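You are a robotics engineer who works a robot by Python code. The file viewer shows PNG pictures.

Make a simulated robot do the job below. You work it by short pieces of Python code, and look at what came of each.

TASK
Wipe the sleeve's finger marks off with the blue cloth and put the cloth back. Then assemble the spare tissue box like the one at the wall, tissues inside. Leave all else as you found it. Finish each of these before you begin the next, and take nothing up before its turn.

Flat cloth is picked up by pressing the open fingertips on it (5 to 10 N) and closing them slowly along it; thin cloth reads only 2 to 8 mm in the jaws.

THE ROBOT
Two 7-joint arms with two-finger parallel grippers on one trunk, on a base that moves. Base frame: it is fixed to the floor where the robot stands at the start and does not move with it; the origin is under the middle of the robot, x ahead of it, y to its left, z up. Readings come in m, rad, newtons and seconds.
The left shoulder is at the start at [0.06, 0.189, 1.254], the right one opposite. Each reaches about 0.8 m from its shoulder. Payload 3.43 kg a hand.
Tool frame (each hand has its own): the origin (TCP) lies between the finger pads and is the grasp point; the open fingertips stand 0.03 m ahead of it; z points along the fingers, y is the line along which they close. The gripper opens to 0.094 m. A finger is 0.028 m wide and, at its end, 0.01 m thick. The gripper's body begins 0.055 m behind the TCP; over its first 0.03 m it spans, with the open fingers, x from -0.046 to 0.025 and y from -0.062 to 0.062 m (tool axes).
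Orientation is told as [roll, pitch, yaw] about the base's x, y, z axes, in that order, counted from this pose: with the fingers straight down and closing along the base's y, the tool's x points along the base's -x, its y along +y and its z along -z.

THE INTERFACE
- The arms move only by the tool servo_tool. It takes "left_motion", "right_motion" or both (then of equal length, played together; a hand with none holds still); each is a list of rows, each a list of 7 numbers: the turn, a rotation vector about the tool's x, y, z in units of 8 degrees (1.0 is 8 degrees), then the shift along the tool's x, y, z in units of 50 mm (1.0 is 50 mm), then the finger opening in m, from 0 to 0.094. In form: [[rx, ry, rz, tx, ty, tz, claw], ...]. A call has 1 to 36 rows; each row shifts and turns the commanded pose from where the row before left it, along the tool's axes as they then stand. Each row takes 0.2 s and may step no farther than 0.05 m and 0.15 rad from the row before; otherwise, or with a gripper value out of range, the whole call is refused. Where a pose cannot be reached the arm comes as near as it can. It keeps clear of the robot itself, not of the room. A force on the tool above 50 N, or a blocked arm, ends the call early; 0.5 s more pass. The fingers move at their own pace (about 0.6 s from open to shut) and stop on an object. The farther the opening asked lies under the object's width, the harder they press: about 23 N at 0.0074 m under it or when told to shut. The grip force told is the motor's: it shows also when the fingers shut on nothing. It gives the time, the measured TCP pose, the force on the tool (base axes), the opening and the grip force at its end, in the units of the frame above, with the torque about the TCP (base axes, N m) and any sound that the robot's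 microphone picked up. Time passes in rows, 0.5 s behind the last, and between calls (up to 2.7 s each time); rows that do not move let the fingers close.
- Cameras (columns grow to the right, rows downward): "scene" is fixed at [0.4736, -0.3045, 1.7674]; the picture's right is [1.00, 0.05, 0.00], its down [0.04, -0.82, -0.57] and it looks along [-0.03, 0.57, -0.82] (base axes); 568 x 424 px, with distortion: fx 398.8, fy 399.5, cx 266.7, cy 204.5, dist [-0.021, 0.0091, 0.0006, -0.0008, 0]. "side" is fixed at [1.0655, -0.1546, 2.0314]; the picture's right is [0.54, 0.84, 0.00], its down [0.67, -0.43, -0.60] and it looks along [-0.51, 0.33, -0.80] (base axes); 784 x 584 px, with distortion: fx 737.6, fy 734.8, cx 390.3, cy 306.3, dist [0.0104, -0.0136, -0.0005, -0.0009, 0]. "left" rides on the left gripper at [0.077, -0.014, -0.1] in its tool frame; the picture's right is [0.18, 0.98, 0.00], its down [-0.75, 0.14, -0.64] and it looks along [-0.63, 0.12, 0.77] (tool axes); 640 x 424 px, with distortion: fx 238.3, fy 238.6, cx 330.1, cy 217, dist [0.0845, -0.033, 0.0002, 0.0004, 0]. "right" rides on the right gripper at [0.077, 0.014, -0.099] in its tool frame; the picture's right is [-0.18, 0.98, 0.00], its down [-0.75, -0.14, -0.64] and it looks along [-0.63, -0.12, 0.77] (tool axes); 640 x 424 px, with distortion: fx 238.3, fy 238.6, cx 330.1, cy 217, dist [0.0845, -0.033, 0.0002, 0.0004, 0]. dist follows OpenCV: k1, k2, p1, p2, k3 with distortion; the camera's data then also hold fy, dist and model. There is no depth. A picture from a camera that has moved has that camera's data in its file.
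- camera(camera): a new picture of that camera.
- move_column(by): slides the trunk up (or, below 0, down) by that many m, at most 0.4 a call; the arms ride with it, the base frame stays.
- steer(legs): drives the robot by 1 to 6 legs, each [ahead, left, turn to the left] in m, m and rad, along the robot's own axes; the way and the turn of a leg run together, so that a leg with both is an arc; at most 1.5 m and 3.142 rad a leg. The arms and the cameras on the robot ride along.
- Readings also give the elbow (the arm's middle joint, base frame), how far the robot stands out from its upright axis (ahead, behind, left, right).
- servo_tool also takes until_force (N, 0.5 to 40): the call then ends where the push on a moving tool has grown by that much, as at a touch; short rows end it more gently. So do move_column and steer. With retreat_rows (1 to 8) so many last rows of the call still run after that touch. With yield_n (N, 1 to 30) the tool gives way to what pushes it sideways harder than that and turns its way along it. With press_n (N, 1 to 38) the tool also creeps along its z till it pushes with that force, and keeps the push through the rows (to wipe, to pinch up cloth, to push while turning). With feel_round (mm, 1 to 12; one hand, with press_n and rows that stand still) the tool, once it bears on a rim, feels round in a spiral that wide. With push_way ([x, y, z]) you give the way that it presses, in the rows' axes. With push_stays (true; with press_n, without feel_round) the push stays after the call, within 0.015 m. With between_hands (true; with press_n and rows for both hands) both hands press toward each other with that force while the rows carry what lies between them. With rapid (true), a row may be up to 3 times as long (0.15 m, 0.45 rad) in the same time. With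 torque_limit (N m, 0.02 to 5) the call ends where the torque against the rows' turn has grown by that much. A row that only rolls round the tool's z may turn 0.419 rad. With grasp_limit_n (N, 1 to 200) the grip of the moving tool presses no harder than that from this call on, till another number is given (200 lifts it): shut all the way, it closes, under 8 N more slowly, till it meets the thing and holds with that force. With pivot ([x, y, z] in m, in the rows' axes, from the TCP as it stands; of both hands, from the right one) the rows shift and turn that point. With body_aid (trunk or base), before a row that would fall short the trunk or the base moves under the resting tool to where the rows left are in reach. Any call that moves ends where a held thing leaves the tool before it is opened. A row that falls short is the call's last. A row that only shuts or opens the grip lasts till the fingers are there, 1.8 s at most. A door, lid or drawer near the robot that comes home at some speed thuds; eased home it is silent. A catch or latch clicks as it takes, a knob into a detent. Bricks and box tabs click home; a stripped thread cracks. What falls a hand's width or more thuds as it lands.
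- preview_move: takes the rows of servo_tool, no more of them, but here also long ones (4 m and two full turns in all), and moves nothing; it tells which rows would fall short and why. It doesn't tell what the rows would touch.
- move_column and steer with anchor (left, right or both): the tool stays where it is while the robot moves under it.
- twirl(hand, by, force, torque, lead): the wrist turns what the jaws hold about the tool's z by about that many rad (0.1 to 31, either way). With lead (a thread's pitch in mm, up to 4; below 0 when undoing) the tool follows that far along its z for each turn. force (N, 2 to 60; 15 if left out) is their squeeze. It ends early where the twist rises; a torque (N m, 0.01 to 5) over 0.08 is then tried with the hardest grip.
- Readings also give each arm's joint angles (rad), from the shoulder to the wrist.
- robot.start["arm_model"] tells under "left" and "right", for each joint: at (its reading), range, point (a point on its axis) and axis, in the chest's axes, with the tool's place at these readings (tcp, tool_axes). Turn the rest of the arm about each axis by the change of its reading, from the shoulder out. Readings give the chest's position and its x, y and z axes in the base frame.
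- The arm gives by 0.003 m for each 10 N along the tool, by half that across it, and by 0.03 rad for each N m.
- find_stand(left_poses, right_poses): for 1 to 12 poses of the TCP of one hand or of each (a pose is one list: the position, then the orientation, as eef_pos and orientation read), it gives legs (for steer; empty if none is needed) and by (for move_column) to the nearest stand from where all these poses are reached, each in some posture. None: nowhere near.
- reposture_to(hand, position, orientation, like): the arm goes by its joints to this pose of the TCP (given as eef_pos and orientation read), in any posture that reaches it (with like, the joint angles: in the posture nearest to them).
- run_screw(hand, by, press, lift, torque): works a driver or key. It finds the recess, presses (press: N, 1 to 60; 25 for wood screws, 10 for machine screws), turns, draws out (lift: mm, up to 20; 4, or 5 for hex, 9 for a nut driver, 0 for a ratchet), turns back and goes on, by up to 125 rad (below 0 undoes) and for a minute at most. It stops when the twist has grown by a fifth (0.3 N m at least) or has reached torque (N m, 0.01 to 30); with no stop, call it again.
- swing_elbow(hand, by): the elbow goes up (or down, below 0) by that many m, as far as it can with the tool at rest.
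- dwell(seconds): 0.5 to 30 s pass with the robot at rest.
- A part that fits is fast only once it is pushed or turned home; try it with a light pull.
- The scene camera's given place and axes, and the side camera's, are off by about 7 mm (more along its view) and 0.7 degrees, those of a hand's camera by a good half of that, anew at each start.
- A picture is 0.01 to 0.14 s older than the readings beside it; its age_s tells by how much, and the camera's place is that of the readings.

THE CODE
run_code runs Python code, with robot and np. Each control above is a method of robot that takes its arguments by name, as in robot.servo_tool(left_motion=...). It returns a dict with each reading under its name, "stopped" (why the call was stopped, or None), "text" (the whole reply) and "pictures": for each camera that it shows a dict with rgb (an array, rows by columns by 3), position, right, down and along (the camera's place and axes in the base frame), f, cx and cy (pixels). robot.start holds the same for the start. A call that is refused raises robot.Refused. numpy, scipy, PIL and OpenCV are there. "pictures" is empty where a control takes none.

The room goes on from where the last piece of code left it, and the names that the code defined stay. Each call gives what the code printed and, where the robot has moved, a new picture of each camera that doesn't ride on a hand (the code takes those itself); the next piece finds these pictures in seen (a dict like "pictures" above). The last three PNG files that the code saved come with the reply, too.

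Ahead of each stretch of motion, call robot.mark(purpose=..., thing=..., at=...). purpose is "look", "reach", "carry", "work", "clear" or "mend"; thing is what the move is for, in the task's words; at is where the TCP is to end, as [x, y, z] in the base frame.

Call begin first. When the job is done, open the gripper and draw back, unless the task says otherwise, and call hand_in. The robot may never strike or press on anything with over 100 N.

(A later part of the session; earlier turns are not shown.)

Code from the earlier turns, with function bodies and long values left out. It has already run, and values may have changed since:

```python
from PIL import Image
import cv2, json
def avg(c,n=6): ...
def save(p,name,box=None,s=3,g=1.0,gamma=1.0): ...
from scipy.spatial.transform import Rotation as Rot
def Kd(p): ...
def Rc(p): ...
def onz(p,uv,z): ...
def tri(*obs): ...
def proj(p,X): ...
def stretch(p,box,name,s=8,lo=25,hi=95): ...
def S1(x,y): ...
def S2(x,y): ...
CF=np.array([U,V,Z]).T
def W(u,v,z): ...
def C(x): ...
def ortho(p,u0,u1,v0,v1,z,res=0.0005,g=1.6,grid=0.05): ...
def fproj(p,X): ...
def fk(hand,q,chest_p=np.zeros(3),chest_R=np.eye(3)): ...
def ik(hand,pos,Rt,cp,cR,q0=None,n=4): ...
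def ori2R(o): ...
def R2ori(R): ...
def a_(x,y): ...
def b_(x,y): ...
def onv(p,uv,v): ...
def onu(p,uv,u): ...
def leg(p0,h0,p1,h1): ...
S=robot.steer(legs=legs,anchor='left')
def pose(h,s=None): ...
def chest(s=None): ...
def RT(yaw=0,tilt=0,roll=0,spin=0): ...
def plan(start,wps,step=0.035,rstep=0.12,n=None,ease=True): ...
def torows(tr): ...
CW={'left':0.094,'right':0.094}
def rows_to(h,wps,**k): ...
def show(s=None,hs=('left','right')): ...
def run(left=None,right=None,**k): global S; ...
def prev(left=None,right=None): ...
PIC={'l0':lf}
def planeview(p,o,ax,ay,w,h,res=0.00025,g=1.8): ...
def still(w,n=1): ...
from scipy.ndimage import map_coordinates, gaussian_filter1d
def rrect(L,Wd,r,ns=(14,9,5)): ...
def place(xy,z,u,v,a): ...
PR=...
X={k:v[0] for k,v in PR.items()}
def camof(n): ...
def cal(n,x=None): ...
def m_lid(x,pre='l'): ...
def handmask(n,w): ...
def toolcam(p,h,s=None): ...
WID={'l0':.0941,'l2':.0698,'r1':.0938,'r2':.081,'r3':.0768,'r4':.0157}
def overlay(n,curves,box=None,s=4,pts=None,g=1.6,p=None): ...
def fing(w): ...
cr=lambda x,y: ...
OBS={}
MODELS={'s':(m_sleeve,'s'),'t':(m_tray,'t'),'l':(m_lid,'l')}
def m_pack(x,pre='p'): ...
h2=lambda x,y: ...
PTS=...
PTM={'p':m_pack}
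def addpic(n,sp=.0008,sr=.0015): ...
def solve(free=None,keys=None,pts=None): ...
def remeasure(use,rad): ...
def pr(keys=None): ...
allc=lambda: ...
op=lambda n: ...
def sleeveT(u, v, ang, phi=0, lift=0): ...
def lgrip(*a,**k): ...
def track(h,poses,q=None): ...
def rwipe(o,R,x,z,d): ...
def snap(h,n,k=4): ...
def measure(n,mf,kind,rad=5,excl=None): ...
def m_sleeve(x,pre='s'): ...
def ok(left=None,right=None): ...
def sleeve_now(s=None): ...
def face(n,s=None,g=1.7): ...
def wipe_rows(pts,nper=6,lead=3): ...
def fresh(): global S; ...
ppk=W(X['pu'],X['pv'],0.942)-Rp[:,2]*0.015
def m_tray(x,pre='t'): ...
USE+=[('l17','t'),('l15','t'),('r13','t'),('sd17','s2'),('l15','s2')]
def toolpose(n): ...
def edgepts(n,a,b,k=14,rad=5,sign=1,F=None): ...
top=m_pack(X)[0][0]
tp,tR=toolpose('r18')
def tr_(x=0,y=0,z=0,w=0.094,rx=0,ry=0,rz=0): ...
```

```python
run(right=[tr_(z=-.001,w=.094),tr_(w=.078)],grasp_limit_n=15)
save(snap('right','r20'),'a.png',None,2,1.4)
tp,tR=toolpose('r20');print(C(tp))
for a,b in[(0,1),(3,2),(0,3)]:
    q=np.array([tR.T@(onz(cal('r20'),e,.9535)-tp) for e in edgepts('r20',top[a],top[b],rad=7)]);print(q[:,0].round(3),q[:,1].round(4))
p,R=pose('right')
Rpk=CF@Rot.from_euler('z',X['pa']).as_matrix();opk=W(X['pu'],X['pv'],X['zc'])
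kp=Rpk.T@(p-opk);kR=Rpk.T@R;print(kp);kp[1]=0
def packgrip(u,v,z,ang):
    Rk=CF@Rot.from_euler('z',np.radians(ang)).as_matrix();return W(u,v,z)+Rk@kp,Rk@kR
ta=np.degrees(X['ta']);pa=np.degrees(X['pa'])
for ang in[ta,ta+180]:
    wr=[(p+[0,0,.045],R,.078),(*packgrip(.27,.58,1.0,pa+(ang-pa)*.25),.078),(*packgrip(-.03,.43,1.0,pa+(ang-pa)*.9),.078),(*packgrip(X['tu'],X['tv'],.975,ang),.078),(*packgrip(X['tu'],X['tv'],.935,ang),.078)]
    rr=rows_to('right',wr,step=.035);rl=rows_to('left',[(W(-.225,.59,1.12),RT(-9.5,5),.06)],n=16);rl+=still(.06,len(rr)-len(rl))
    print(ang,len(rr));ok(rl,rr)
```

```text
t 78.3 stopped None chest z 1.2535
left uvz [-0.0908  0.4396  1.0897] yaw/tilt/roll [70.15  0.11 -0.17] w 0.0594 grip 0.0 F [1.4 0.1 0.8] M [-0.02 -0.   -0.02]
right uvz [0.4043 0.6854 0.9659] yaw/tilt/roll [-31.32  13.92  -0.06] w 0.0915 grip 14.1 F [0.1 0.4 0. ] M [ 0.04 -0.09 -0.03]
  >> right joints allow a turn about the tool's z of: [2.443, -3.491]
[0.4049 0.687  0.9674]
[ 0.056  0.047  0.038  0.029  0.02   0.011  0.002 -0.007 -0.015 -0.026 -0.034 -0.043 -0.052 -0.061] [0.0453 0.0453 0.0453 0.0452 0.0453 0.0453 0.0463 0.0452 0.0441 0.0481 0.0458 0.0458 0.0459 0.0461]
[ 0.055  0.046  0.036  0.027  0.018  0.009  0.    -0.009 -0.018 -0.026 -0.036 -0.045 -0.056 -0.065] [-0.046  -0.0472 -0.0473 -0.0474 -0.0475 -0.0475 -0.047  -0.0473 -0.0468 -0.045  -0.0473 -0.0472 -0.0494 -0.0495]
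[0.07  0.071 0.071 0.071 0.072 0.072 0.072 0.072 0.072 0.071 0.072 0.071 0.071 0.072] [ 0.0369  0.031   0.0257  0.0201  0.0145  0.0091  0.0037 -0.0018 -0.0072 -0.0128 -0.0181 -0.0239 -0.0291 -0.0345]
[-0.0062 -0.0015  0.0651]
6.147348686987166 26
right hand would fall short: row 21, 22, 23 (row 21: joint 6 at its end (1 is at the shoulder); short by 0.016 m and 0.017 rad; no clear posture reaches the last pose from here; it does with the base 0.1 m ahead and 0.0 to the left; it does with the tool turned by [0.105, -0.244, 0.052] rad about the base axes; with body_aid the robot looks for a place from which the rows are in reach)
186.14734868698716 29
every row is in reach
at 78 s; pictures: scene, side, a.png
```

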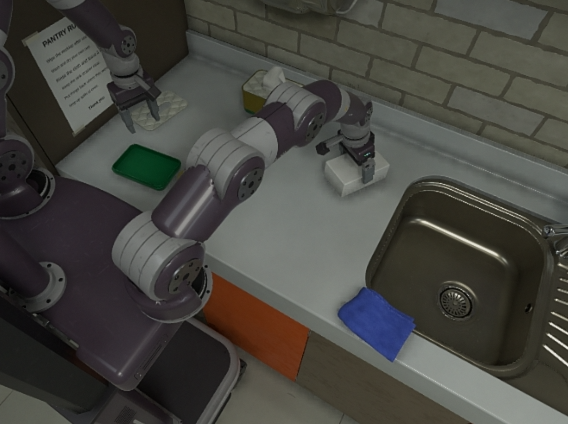

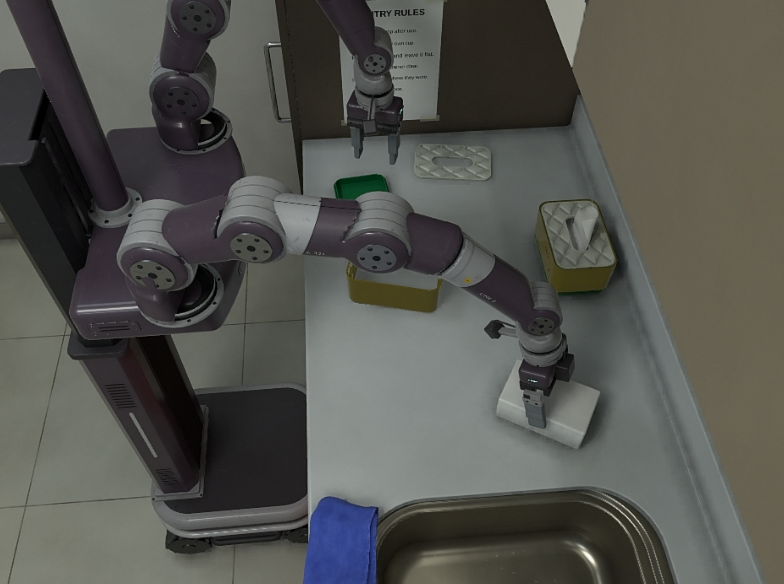

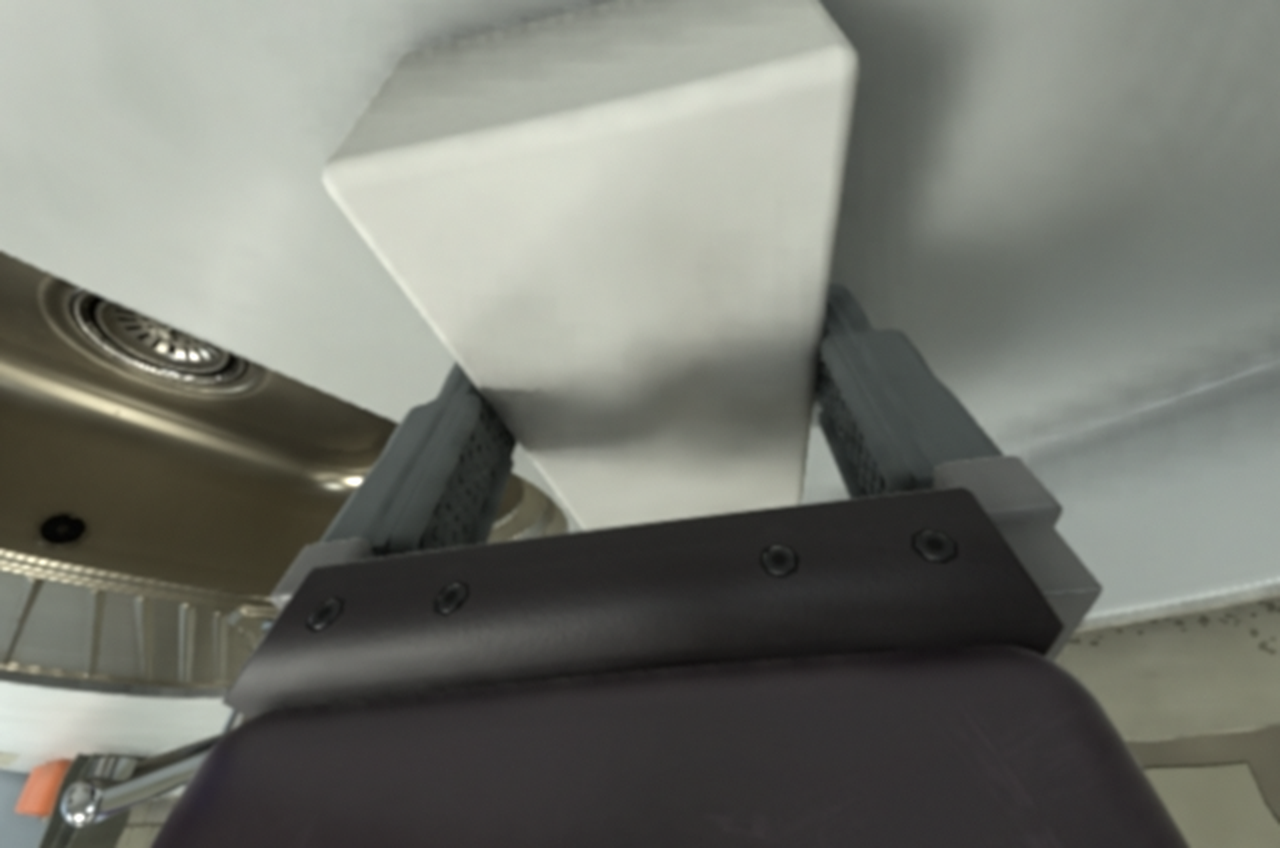

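```python
ang=ta+180
wr=[(p+[0,0,.045],R,.078),(*packgrip(.27,.58,1.0,pa+(ang-pa)*.25),.078),(*packgrip(-.03,.43,1.0,pa+(ang-pa)*.9),.078),(*packgrip(X['tu'],X['tv'],.975,ang),.078),(*packgrip(X['tu'],X['tv'],.929,ang),.078)]
rr=rows_to('right',wr,step=.032);rl=rows_to('left',[(W(-.22,.60,1.11),RT(-9.5,5),.06)],n=16);rl+=still(.06,len(rr)-len(rl))
if ok(rl,rr):
    robot.mark(purpose='carry',thing='tissues',at=list(packgrip(X['tu'],X['tv'],.904,ang)[0]))
    run(rl,rr);print(C(wr[-1][0]))
    snap('right','r21');snap('left','l21');snap('side','sd21')
    def packnow():
        p,R=pose('right');Rk=R@kR.T;o=p-Rk@kp
        xy=np.array([[-1,1],[1,1],[1,-1],[-1,-1]])*[.0745,.0455]
        return [o+np.c_[xy,np.full(4,z)]@Rk.T for z in(0,.054)]
    Image.fromarray(overlay('r21',m_tray(X)[0]+packnow(),None,2,g=1.3)).save('a.png');Image.fromarray(overlay('l21',m_lid(X)[0],None,2)).save('b.png')
    Image.fromarray(overlay('sd21',packnow(),(300,130,450,270),7,g=1.3)).save('c.png')
```

```text
every row is in reach
t 85.4 stopped None chest z 1.255
left uvz [-0.2214  0.5997  1.1099] yaw/tilt/roll [-9.49  4.81 -0.06] w 0.0594 grip 0.0 F [-0.7  0.5 -0.1] M [ 0.04  0.03 -0.02]
right uvz [-0.0991  0.4151  0.992 ] yaw/tilt/roll [95.88 13.87 -0.06] w 0.0914 grip 14.4 F [ 0.1  0.7 -0.5] M [ 0.02 -0.01 -0.01]
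  >> left joints allow a turn about the tool's z of: [2.443, -3.491]
  >> right joints allow a turn about the tool's z of: [4.189, -1.92]
[-0.1003  0.4151  0.9941]
at 85 s; pictures: scene, side, a.png, b.png, c.png
```

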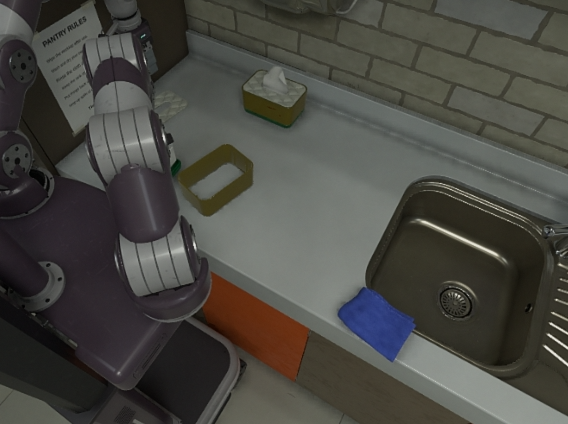

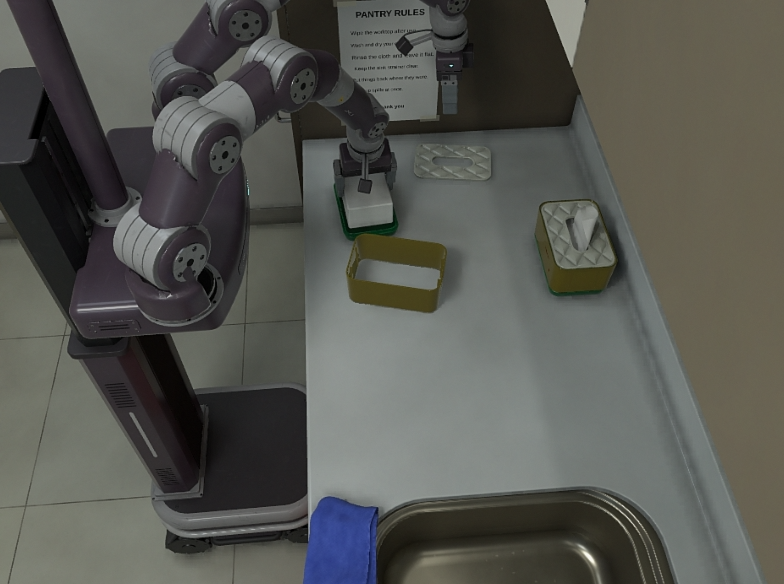

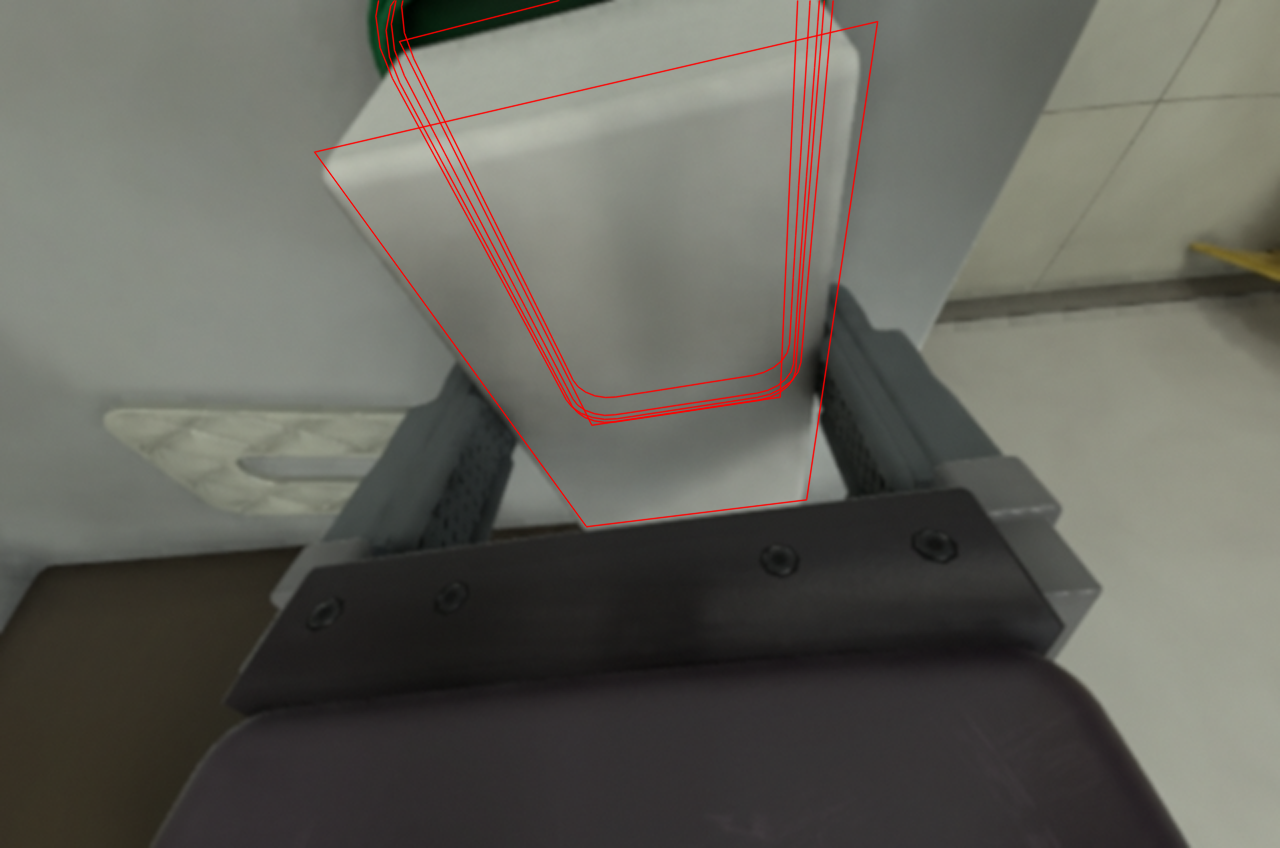

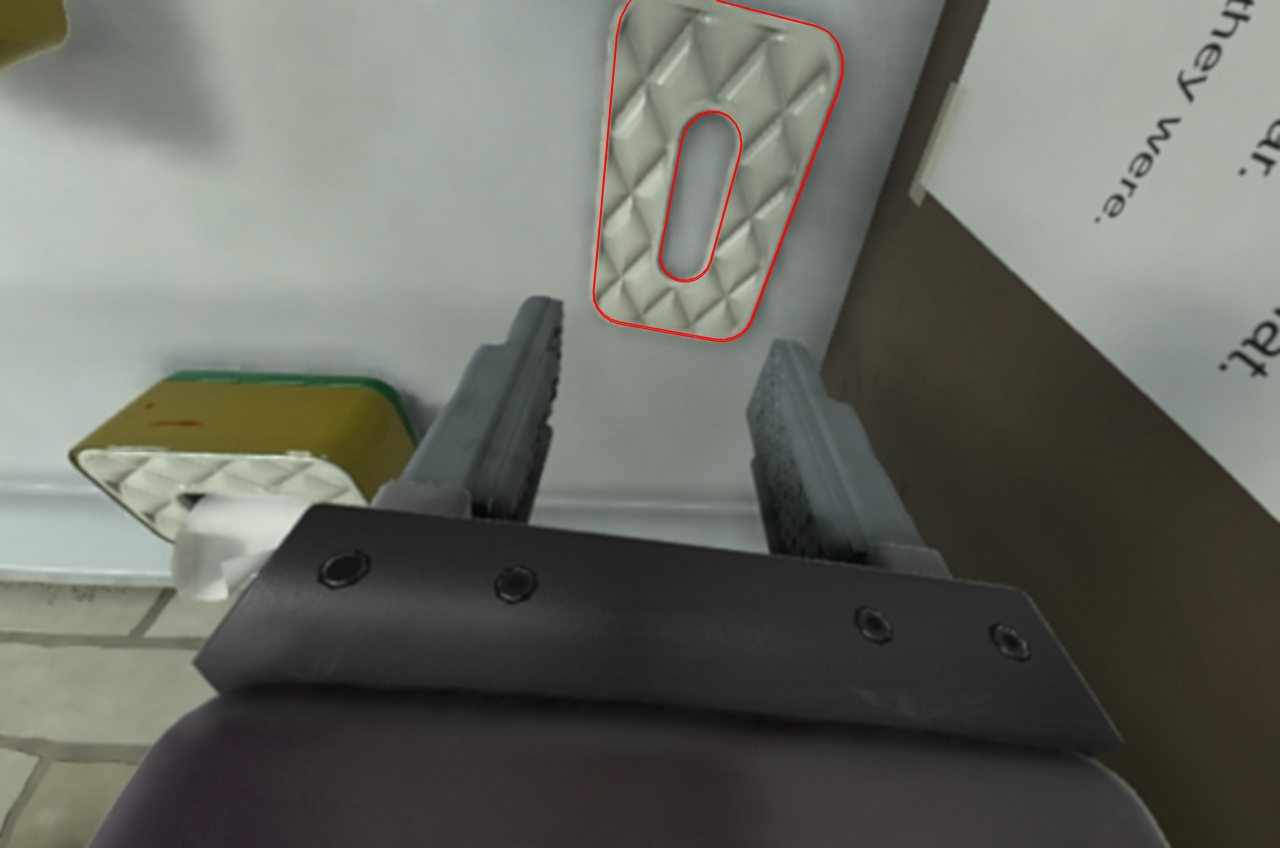

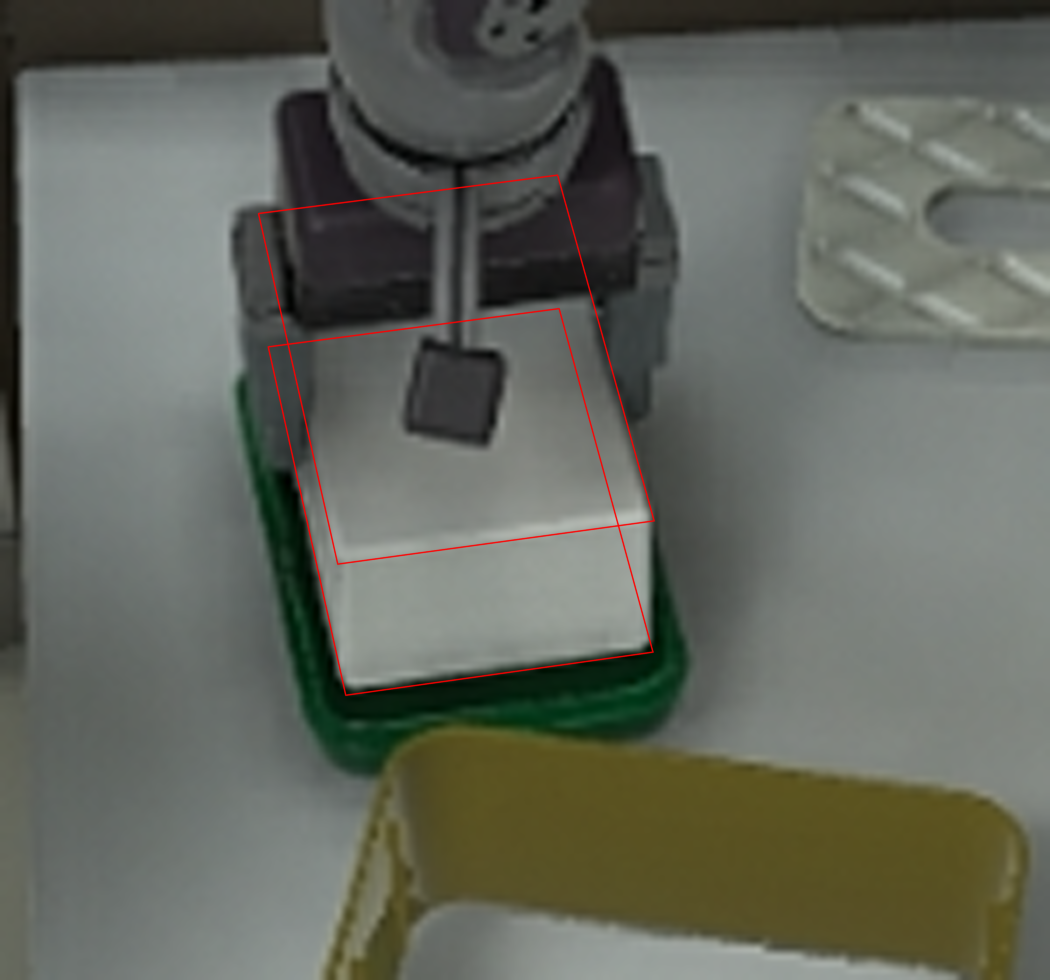

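```python
def rel(h,steps,w=None):
    "rows from shifts (u,v,z[,w[,yaw deg]]) in counter axes"
    R=pose(h)[1];rows=[];w=CW[h] if w is None else w
    for s in steps:
        if len(s)>3: w=s[3]
        rv=R.T@np.array([0,0,np.radians(s[4])]) if len(s)>4 else np.zeros(3)
        rows.append([float(x) for x in np.r_[rv/np.radians(8),R.T@W(*s[:3])/.05,w]]);R=R@Rot.from_rotvec(rv).as_matrix()
    return rows
run(right=rel('right',[(0,.0008,-.002,.078,.25)]+[(0,0,-.005)]*3+[(0,0,-.002)]*6),until_force=3.5)
snap('right','r22');snap('side','sd22')
Image.fromarray(overlay('r22',m_tray(X)[0],None,2,g=1.3)).save('a.png');Image.fromarray(overlay('sd22',[],(300,130,450,270),7,g=1.5)).save('c.png')
```

```text
t 87.8 stopped stopped in row 10 (right hand): the force on the tool changed by as much as was asked; the commanded pose now lies on the row's line, as far along as the tool got chest z 1.2549
left uvz [-0.2217  0.5998  1.1098] yaw/tilt/roll [-9.55  4.81 -0.17] w 0.0594 grip 0.0 F [-0.1 -0.   0. ] M [ 0.02  0.   -0.04]
right uvz [-0.0999  0.417   0.969 ] yaw/tilt/roll [95.88 13.98 -0.11] w 0.0914 grip 13.9 F [-1.4  0.  -0.4] M [ 0.04 -0.05 -0.01]
  >> right joints allow a turn about the tool's z of: [4.189, -1.92]
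  >> stopped in row 10 (right hand): the force on the tool changed by as much as was asked; the commanded pose now lies on the row's line, as far along as the tool got
at 88 s; pictures: scene, side, a.png, c.png
```

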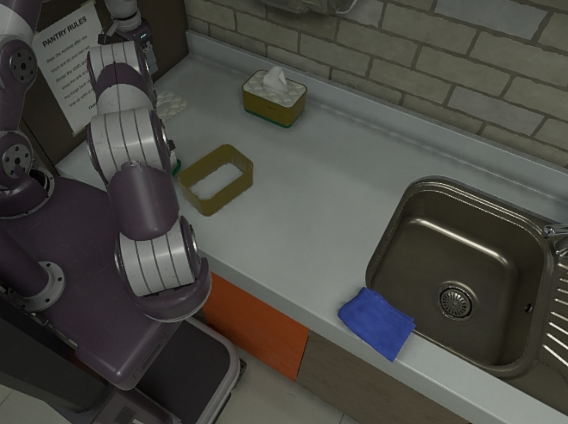

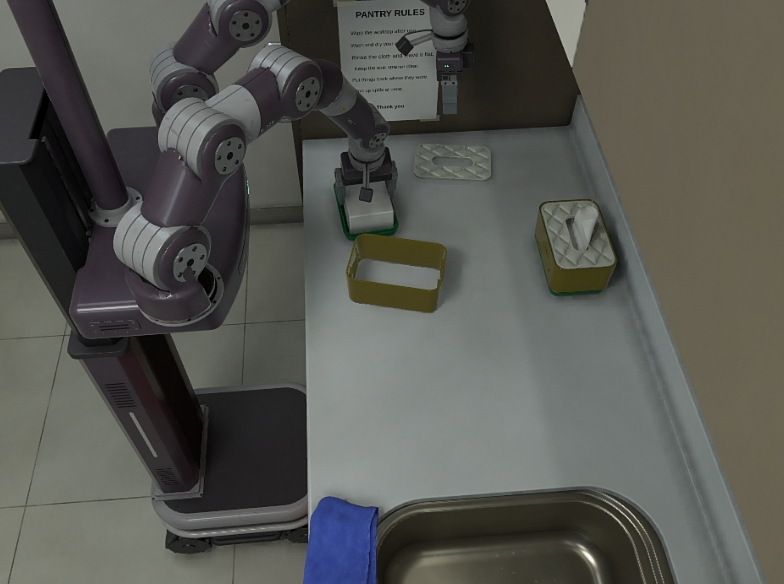

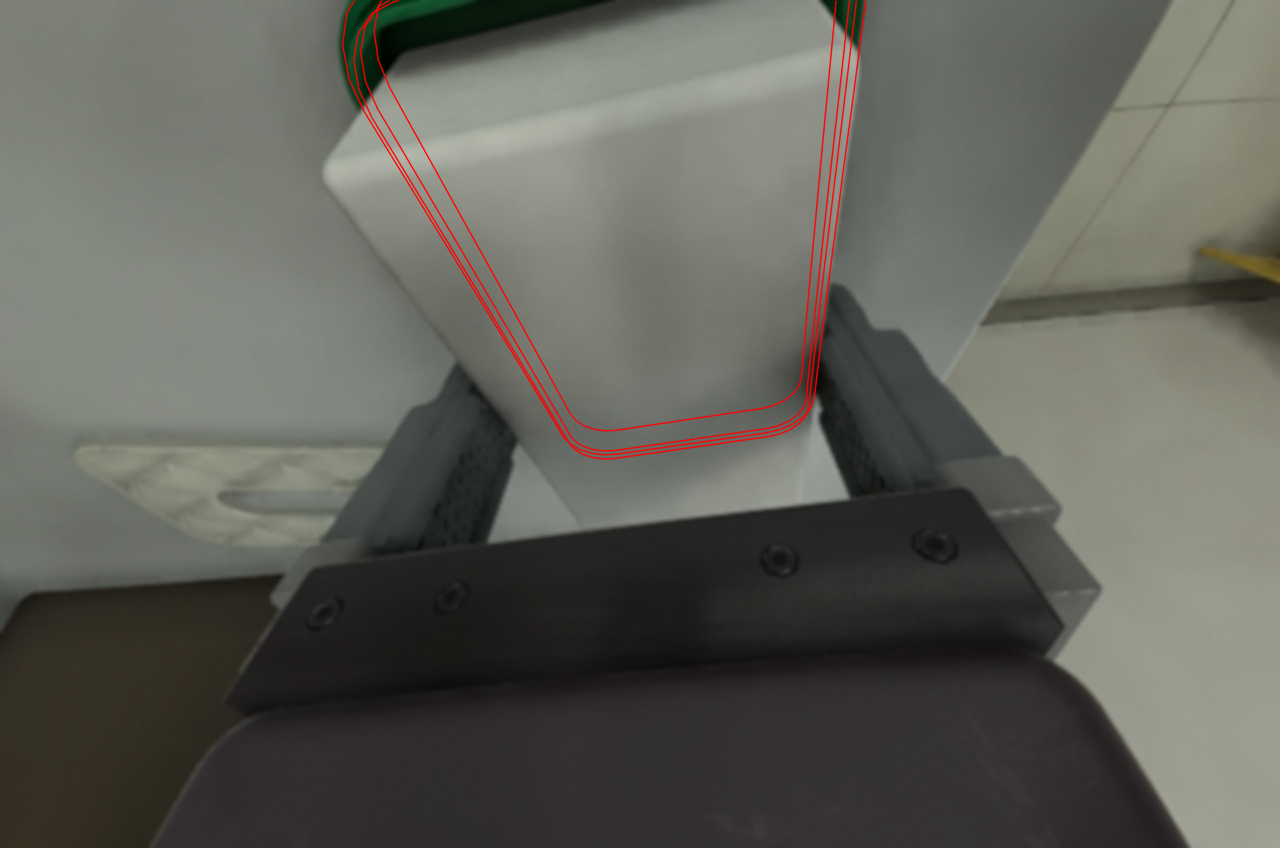

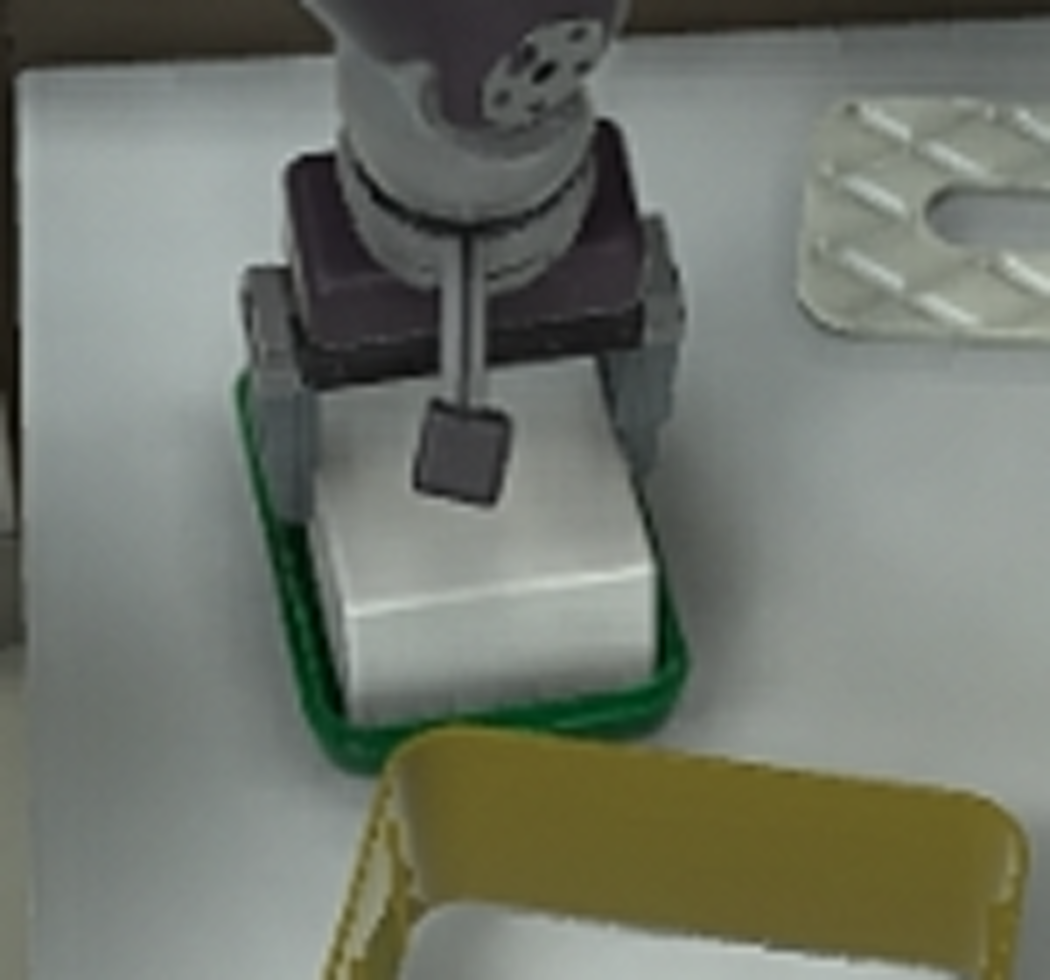

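```python
p,R=pose('right');CW['right']=.094
robot.mark(purpose='clear',thing='tissues',at=list(W(-.035,.425,1.06)))
rows=still(.094,2)+rows_to('right',[(p-R[:,2]*.015,R,.094),(p-R[:,2]*.04,R,.094),(W(-.035,.425,1.06),RT(106,3),.094)],step=.018)
if ok(right=rows):
    run(right=rows,grasp_limit_n=200)
    snap('right','r23');snap('side','sd23')
    Image.fromarray(overlay('r23',m_tray(X)[0],None,2,g=1.3)).save('a.png');Image.fromarray(overlay('sd23',m_tray(X)[0][:1],(300,130,450,270),7,g=1.5)).save('c.png')
```

```text
every row is in reach
t 90.7 stopped None chest z 1.255
left uvz [-0.2214  0.5999  1.1099] yaw/tilt/roll [-9.55  4.81 -0.17] w 0.0594 grip 0.1 F [ 0.  -0.2  0.2] M [-0.02  0.02  0.01]
right uvz [-0.0353  0.4247  1.0592] yaw/tilt/roll [106.36   3.04  -0.23] w 0.0939 grip 0.0 F [-0.7  0.2 -0.4] M [-0.02 -0.01 -0.02]
  >> right joints allow a turn about the tool's z of: [4.014, -1.745]
at 91 s; pictures: scene, side, a.png, c.png
```

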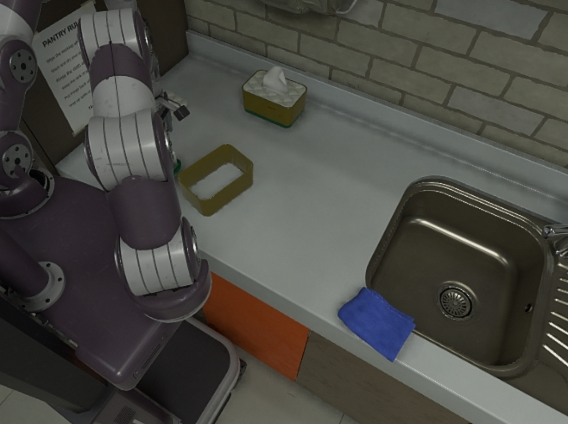

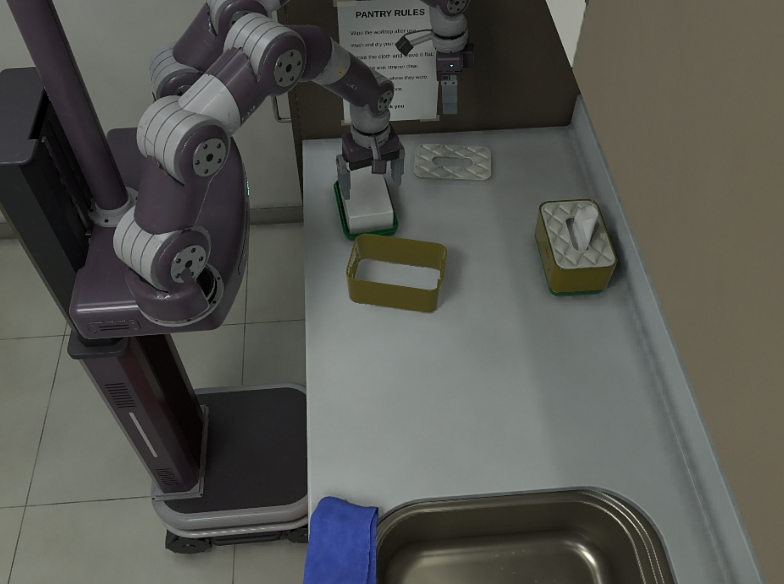

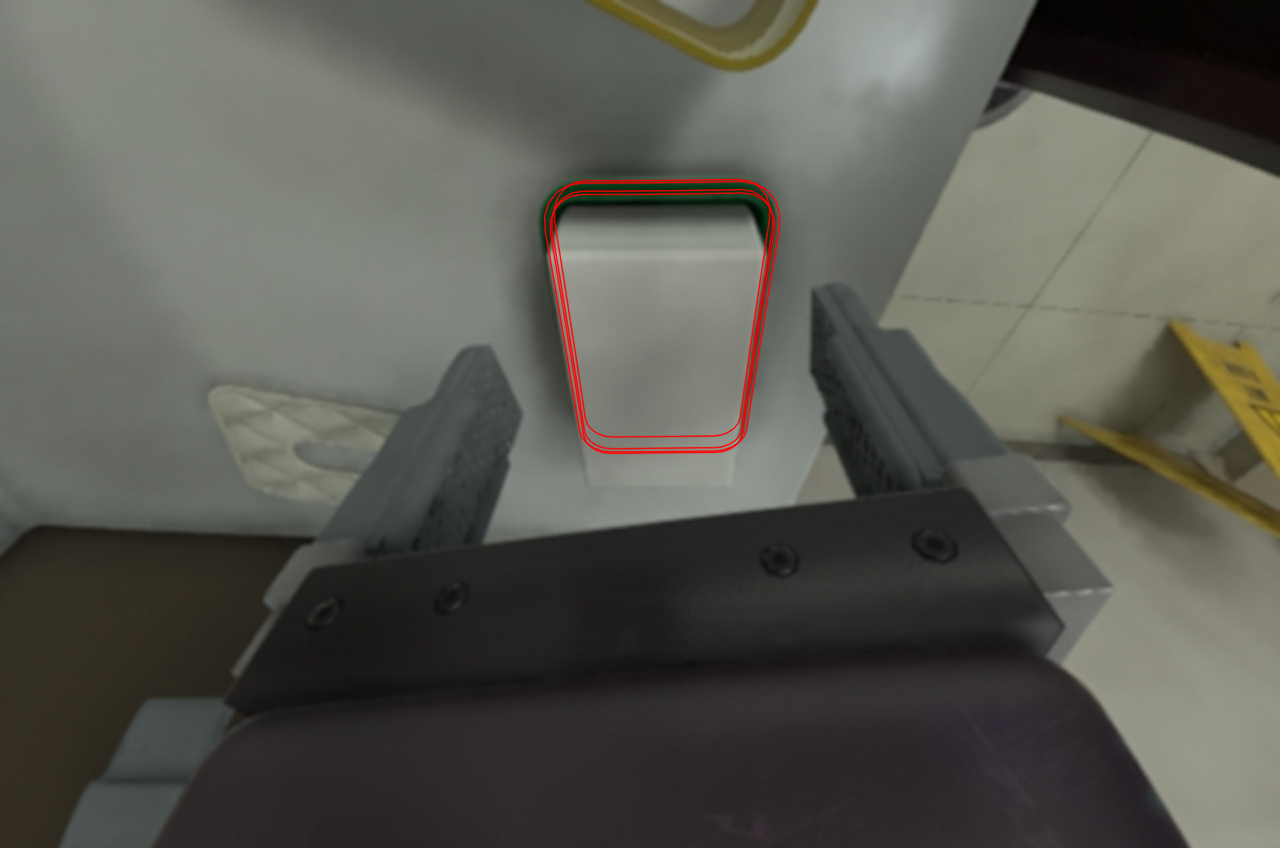

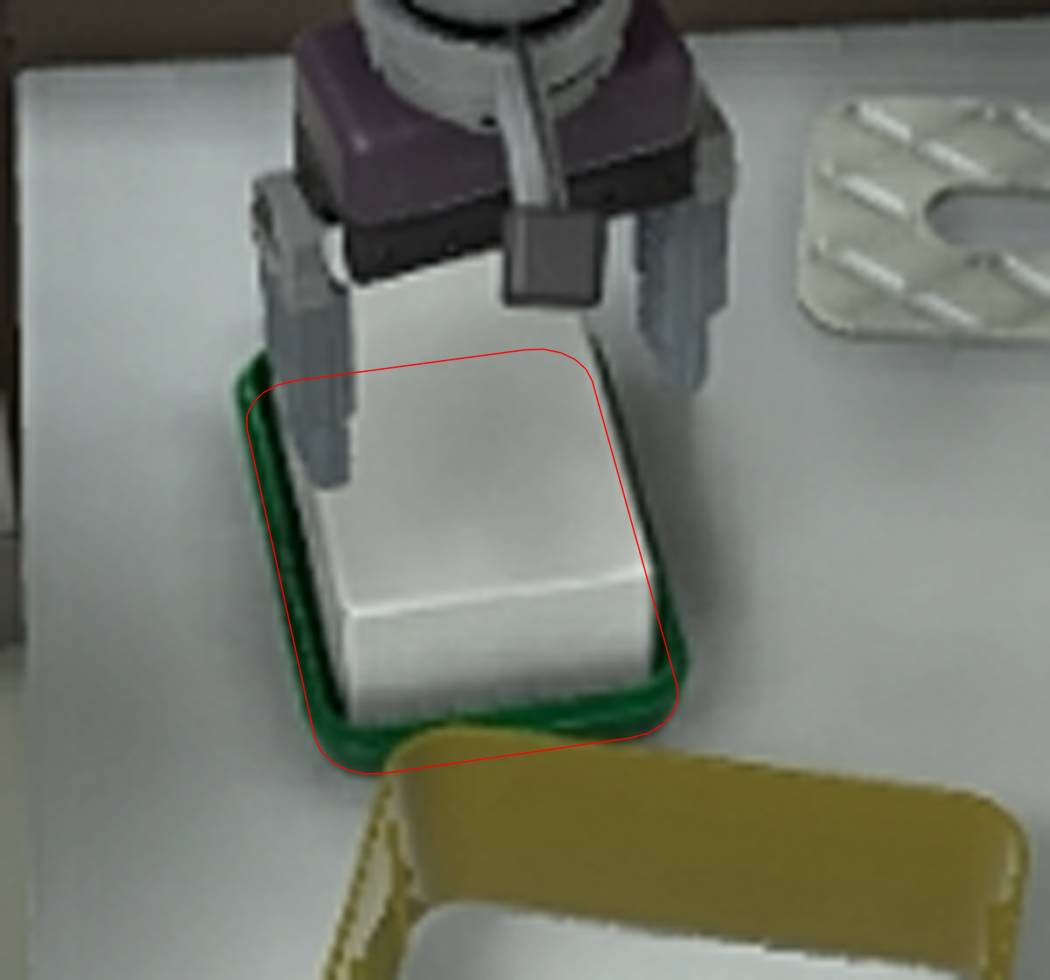

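```python
s2a=np.degrees(X['s2a']);o2,Rs2=sleeveT(X['s2u'],X['s2v'],s2a)
Rg=RT(s2a-90,0,-1.8);tip=o2+Rs2@[0,.0578,X['sh']-.017];pg=tip-Rg[:,2]*.03
print(C(pg))
rows=rows_to('right',[(pg+W(-.03,0,.068),RT(s2a-97,0,-1.5),.04),(pg+[0,0,.04],Rg,.03)],step=.03)
if ok(right=rows):
    robot.mark(purpose='reach',thing='sleeve',at=list(pg))
    run(right=rows)
    snap('right','r24');snap('side','sd24')
    USE+=[('r24','s2'),('r23','s2'),('r23','t'),('l21','l')]
    PR.update({'p2u':(X['tu'],.005),'p2v':(X['tv'],.005),'p2a':(X['ta'],.03),'p2z':(.904,.001)});PTM['p2']=lambda x:m_pack(x,'p2')
    PTS+=[('r23','p2',0,h2(587,488)),('r23','p2',3,h2(732,486)),('r23','p2',1,h2(547,252)),('r23','p2',2,h2(766,250)),('sd23','p2',1,(300+655/7-.5,130+566/7-.5)),('sd23','p2',2,(300+347/7-.5,130+611/7-.5))]
    for k in PR: X.setdefault(k,PR[k][0])
    PR['th2']=(.0195,.0007);PR['th1']=(.0112,.0007)
    def remeasure(use,rad):
        for n,m in use:
            ex=handmask(n,WID.get(n,0))
            if m=='t' and int(''.join(c for c in n if c.isdigit()))>=22:
                if ex is None: ex=np.zeros(PIC[n]['rgb'].shape[:2],np.uint8)
                M=np.zeros_like(ex);cv2.fillPoly(M,[cv2.convexHull(fproj(cal(n),np.vstack(m_pack(X,'p2')[0])).astype(np.int32))],1);ex=ex|cv2.dilate(M,np.ones((7,7),np.uint8))
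            OBS[(n,m)]=measure(n,*MODELS[m],rad=rad if n[0]!='s' else min(rad,4),excl=ex)
    for rad in[6,3,2]:
        remeasure(USE[-4:] if rad>2 else USE,rad);rep,SG=solve()
    rep();pr()
    Image.fromarray(overlay('r24',m_sleeve(X,'s2')[0]+m_tray(X)[0]+m_pack(X,'p2')[0],None,2,op('r24'))).save('a.png')
```

```text
[0.1613 0.4455 0.9828]
every row is in reach
t 93.6 stopped None chest z 1.2525
left uvz [-0.2212  0.5998  1.11  ] yaw/tilt/roll [-9.55  4.81 -0.06] w 0.0594 grip 0.0 F [ 0.9 -0.3  0.4] M [ 0.01 -0.03 -0.04]
right uvz [0.1617 0.4455 1.025 ] yaw/tilt/roll [164.82   0.11  -1.55] w 0.0316 grip 0.1 F [ 0.5 -0.2 -0.3] M [ 0.03  0.01 -0.01]
  >> right joints allow a turn about the tool's z of: [5.585, -0.349]
sc0 s 98 med 0.2; sd0 s 108 med 0.24; l0 s 94 med 0.14; l2 s 69 med 0.22; r1 s 14 med 0.19; sc0 t 95 med 0.06; sd0 t 74 med 0.13; l0 t 10 med 0.16; r1 t 45 med 0.21; sc2 l 117 med 0.29; sd2 l 129 med 0.23; l0 l 24 med 0.14; l2 l 46 med 0.31; l5 s 73 med 0.16; l5 l 60 med 0.3; r5 s 54 med 0.15; r5 t 25 med 0.25; l17 t 62 med 0.15; l15 t 14 med 0.11; sd17 s2 91 med 0.26; l15 s2 41 med 0.3; r24 s2 71 med 0.18; r23 s2 14 med 0.2; r23 t 23 med 0.1; l21 l 164 med 0.18; 
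 lT [ 0.4 -0.9  0.2  1.4 -0.3 -0.9 -0.5  0.8]
 rT [-0.2 -0.8  0.8  0.9 -0.4 -0.2 -0.3  0.6]
pts [0.1 0.2 0.2 0.6 1.  0.2 0.1 0.2 0.6 0.5 0.1 0.7 0.4 0.9 1.4 0.6 0.6 0.3 0.5 0.5 0.1 0.2 0.7 0.4]
{'zc': (0.9009, 0.0006), 'sL': (0.179, 0.0004), 'sW': (0.1198, 0.0003), 'sr': (0.0226, 0.0003), 'st': (0.0032, 0.0001), 'sh': (0.0689, 0.0002), 'su': (-0.0234, 0.0004), 'sv': (0.6477, 0.0004), 'sa': (1.5446, 0.0023), 'tu': (-0.1059, 0.0005), 'tv': (0.4149, 0.0004), 'ta': (0.1074, 0.003), 'th1': (0.0122, 0.0005), 'th2': (0.0185, 0.0005), 'tin': (0.0042, 0.0004), 'tL': (0.1737, 0.0006), 'tW': (0.1145, 0.0004), 'lu': (-0.2364, 0.0005), 'lv': (0.6206, 0.0006), 'la': (1.4076, 0.0031), 'lL': (0.1714, 0.0005), 'lW': (0.1118, 0.0004), 'lr': (0.0207, 0.0006), 'lh': (0.0017, 0.0003), 'kL': (0.0925, 0.0004), 'kW': (0.0308, 0.0003), 'scenep0': (-0.0016, 0.0031), 'scener0': (0.0095, 0.0023), 'scenep1': (0.0003, 0.0026), 'scener1': (0.0045, 0.0026), 'scenep2': (0.0046, 0.0024), 'scener2': (0.0001, 0.0017), 'sidep0': (-0.0016, 0.0028), 'sider0': (-0.0017, 0.0015), 'sidep1': (-0.0047, 0.0022), 'sider1': (0.0065, 0.0019), 'sidep2': (0.0068, 0.0026), 'sider2': (0.0024, 0.0018), 'leftp0': (0.0001, 0.0004), 'leftr0': (0.0016, 0.0015), 'leftp1': (-0.0011, 0.0004), 'leftr1': (-0.0011, 0.0015), 'leftp2': (0.0072, 0.0004), 'leftr2': (-0.0072, 0.0014), 'rightp0': (0.0024, 0.0005), 'rightr0': (-0.002, 0.0017), 'rightp1': (0.0002, 0.0005), 'rightr1': (0.0024, 0.0017), 'rightp2': (0.0013, 0.0005), 'rightr2': (0.0, 0.0015), 'pu': (0.4059, 0.0008), 'pv': (0.6915, 0.0008), 'pa': (1.027, 0.004), 'pL': (0.1473, 0.0006), 'pW': (0.0893, 0.0005), 'pH': (0.0547, 0.0006), 'stap': (0.0022, 0.0001), 'ttap': (0.0029, 0.0003), 's2u': (0.1048, 0.0004), 's2v': (0.4616, 0.0004), 's2a': (4.4433, 0.0025), 'p2u': (-0.1051, 0.0007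), 'p2v': (0.4158, 0.0005), 'p2a': (0.1069, 0.0041), 'p2z': (0.9049, 0.0008)}
at 94 s; pictures: scene, side, a.png
```

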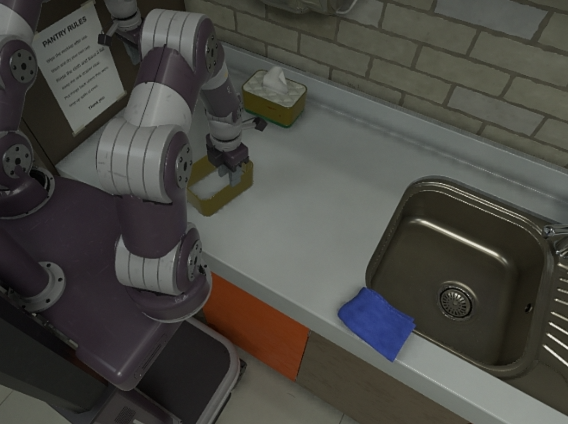

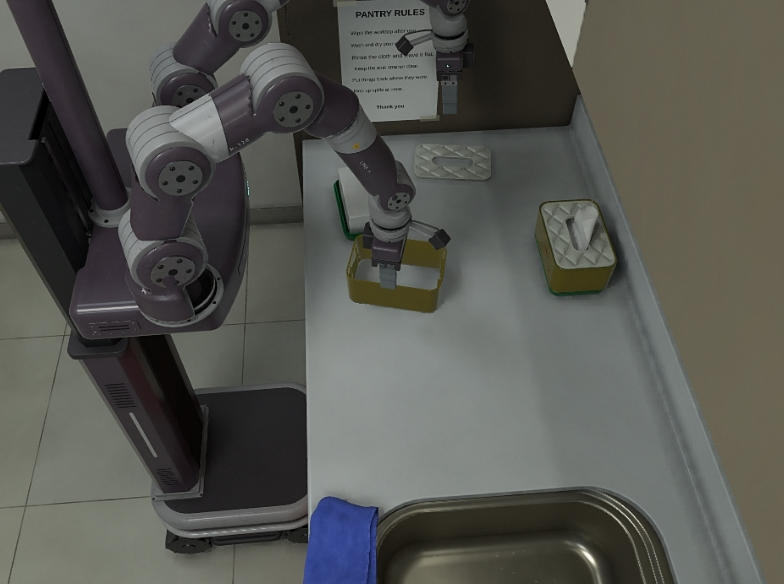

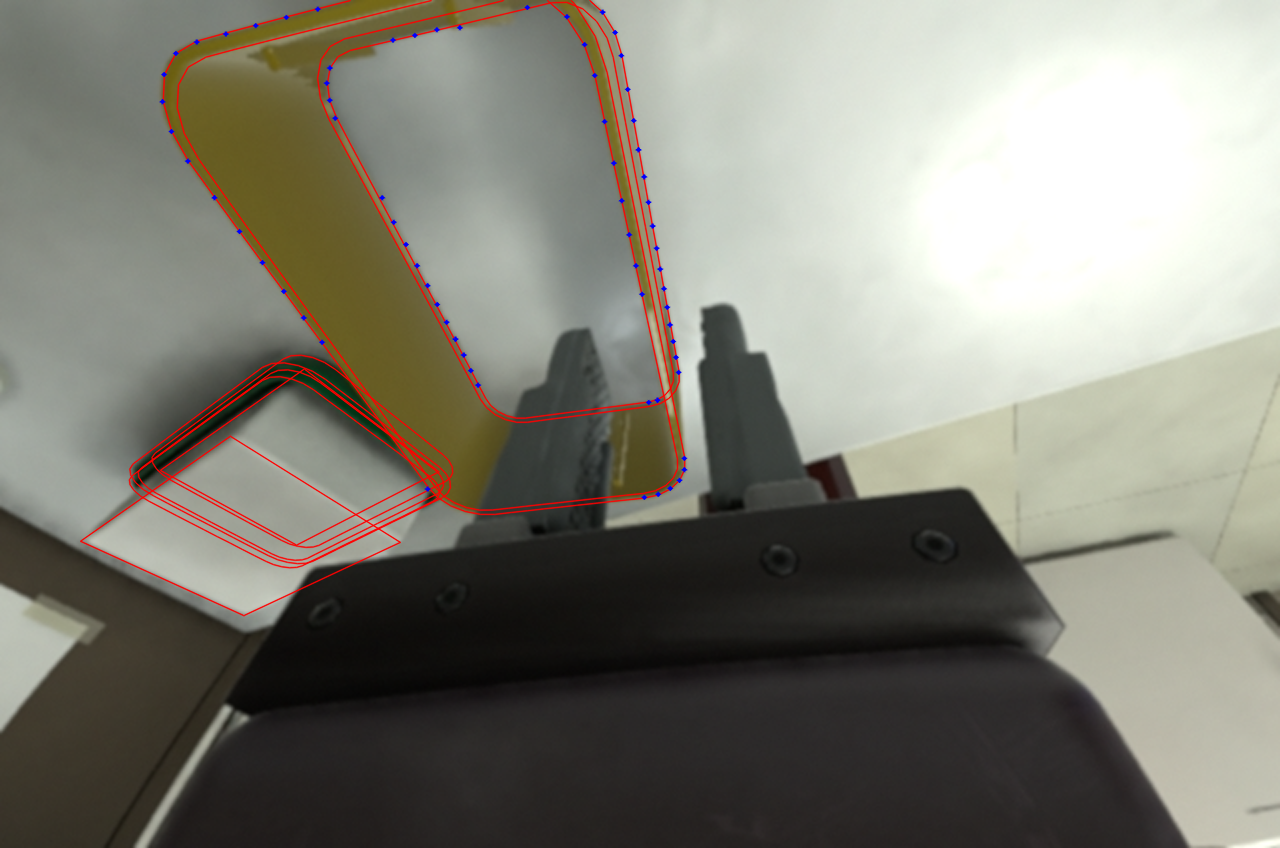

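```python
run(right=rel('right',[(0,0,-.006,.028),(0,0,-.013,.024),(0,0,-.013,.02),(0,0,-.008,.016),(0,0,0,.016)])+still(0,2))
snap('right','r25');snap('side','sd25')
Image.fromarray(overlay('r25',m_sleeve(X,'s2')[0],None,2)).save('a.png')
```

```text
t 95.4 stopped None chest z 1.2525
left uvz [-0.2212  0.5998  1.11  ] yaw/tilt/roll [-9.55  4.81 -0.06] w 0.0594 grip 0.0 F [-0.4 -0.1 -0.3] M [ 0.02 -0.02  0.01]
right uvz [0.162  0.4469 0.9844] yaw/tilt/roll [164.87   0.11  -1.6 ] w 0.0026 grip 23.0 F [-0.6 -0.9  0.5] M [ 0.03  0.11 -0.04]
  >> left_mean force: [-0.03, -0.29, -0.06]
  >> right_mean force: [0.09, 0.08, 0.13]
  >> right joints allow a turn about the tool's z of: [5.585, -0.349]
at 95 s; pictures: scene, side, a.png
```

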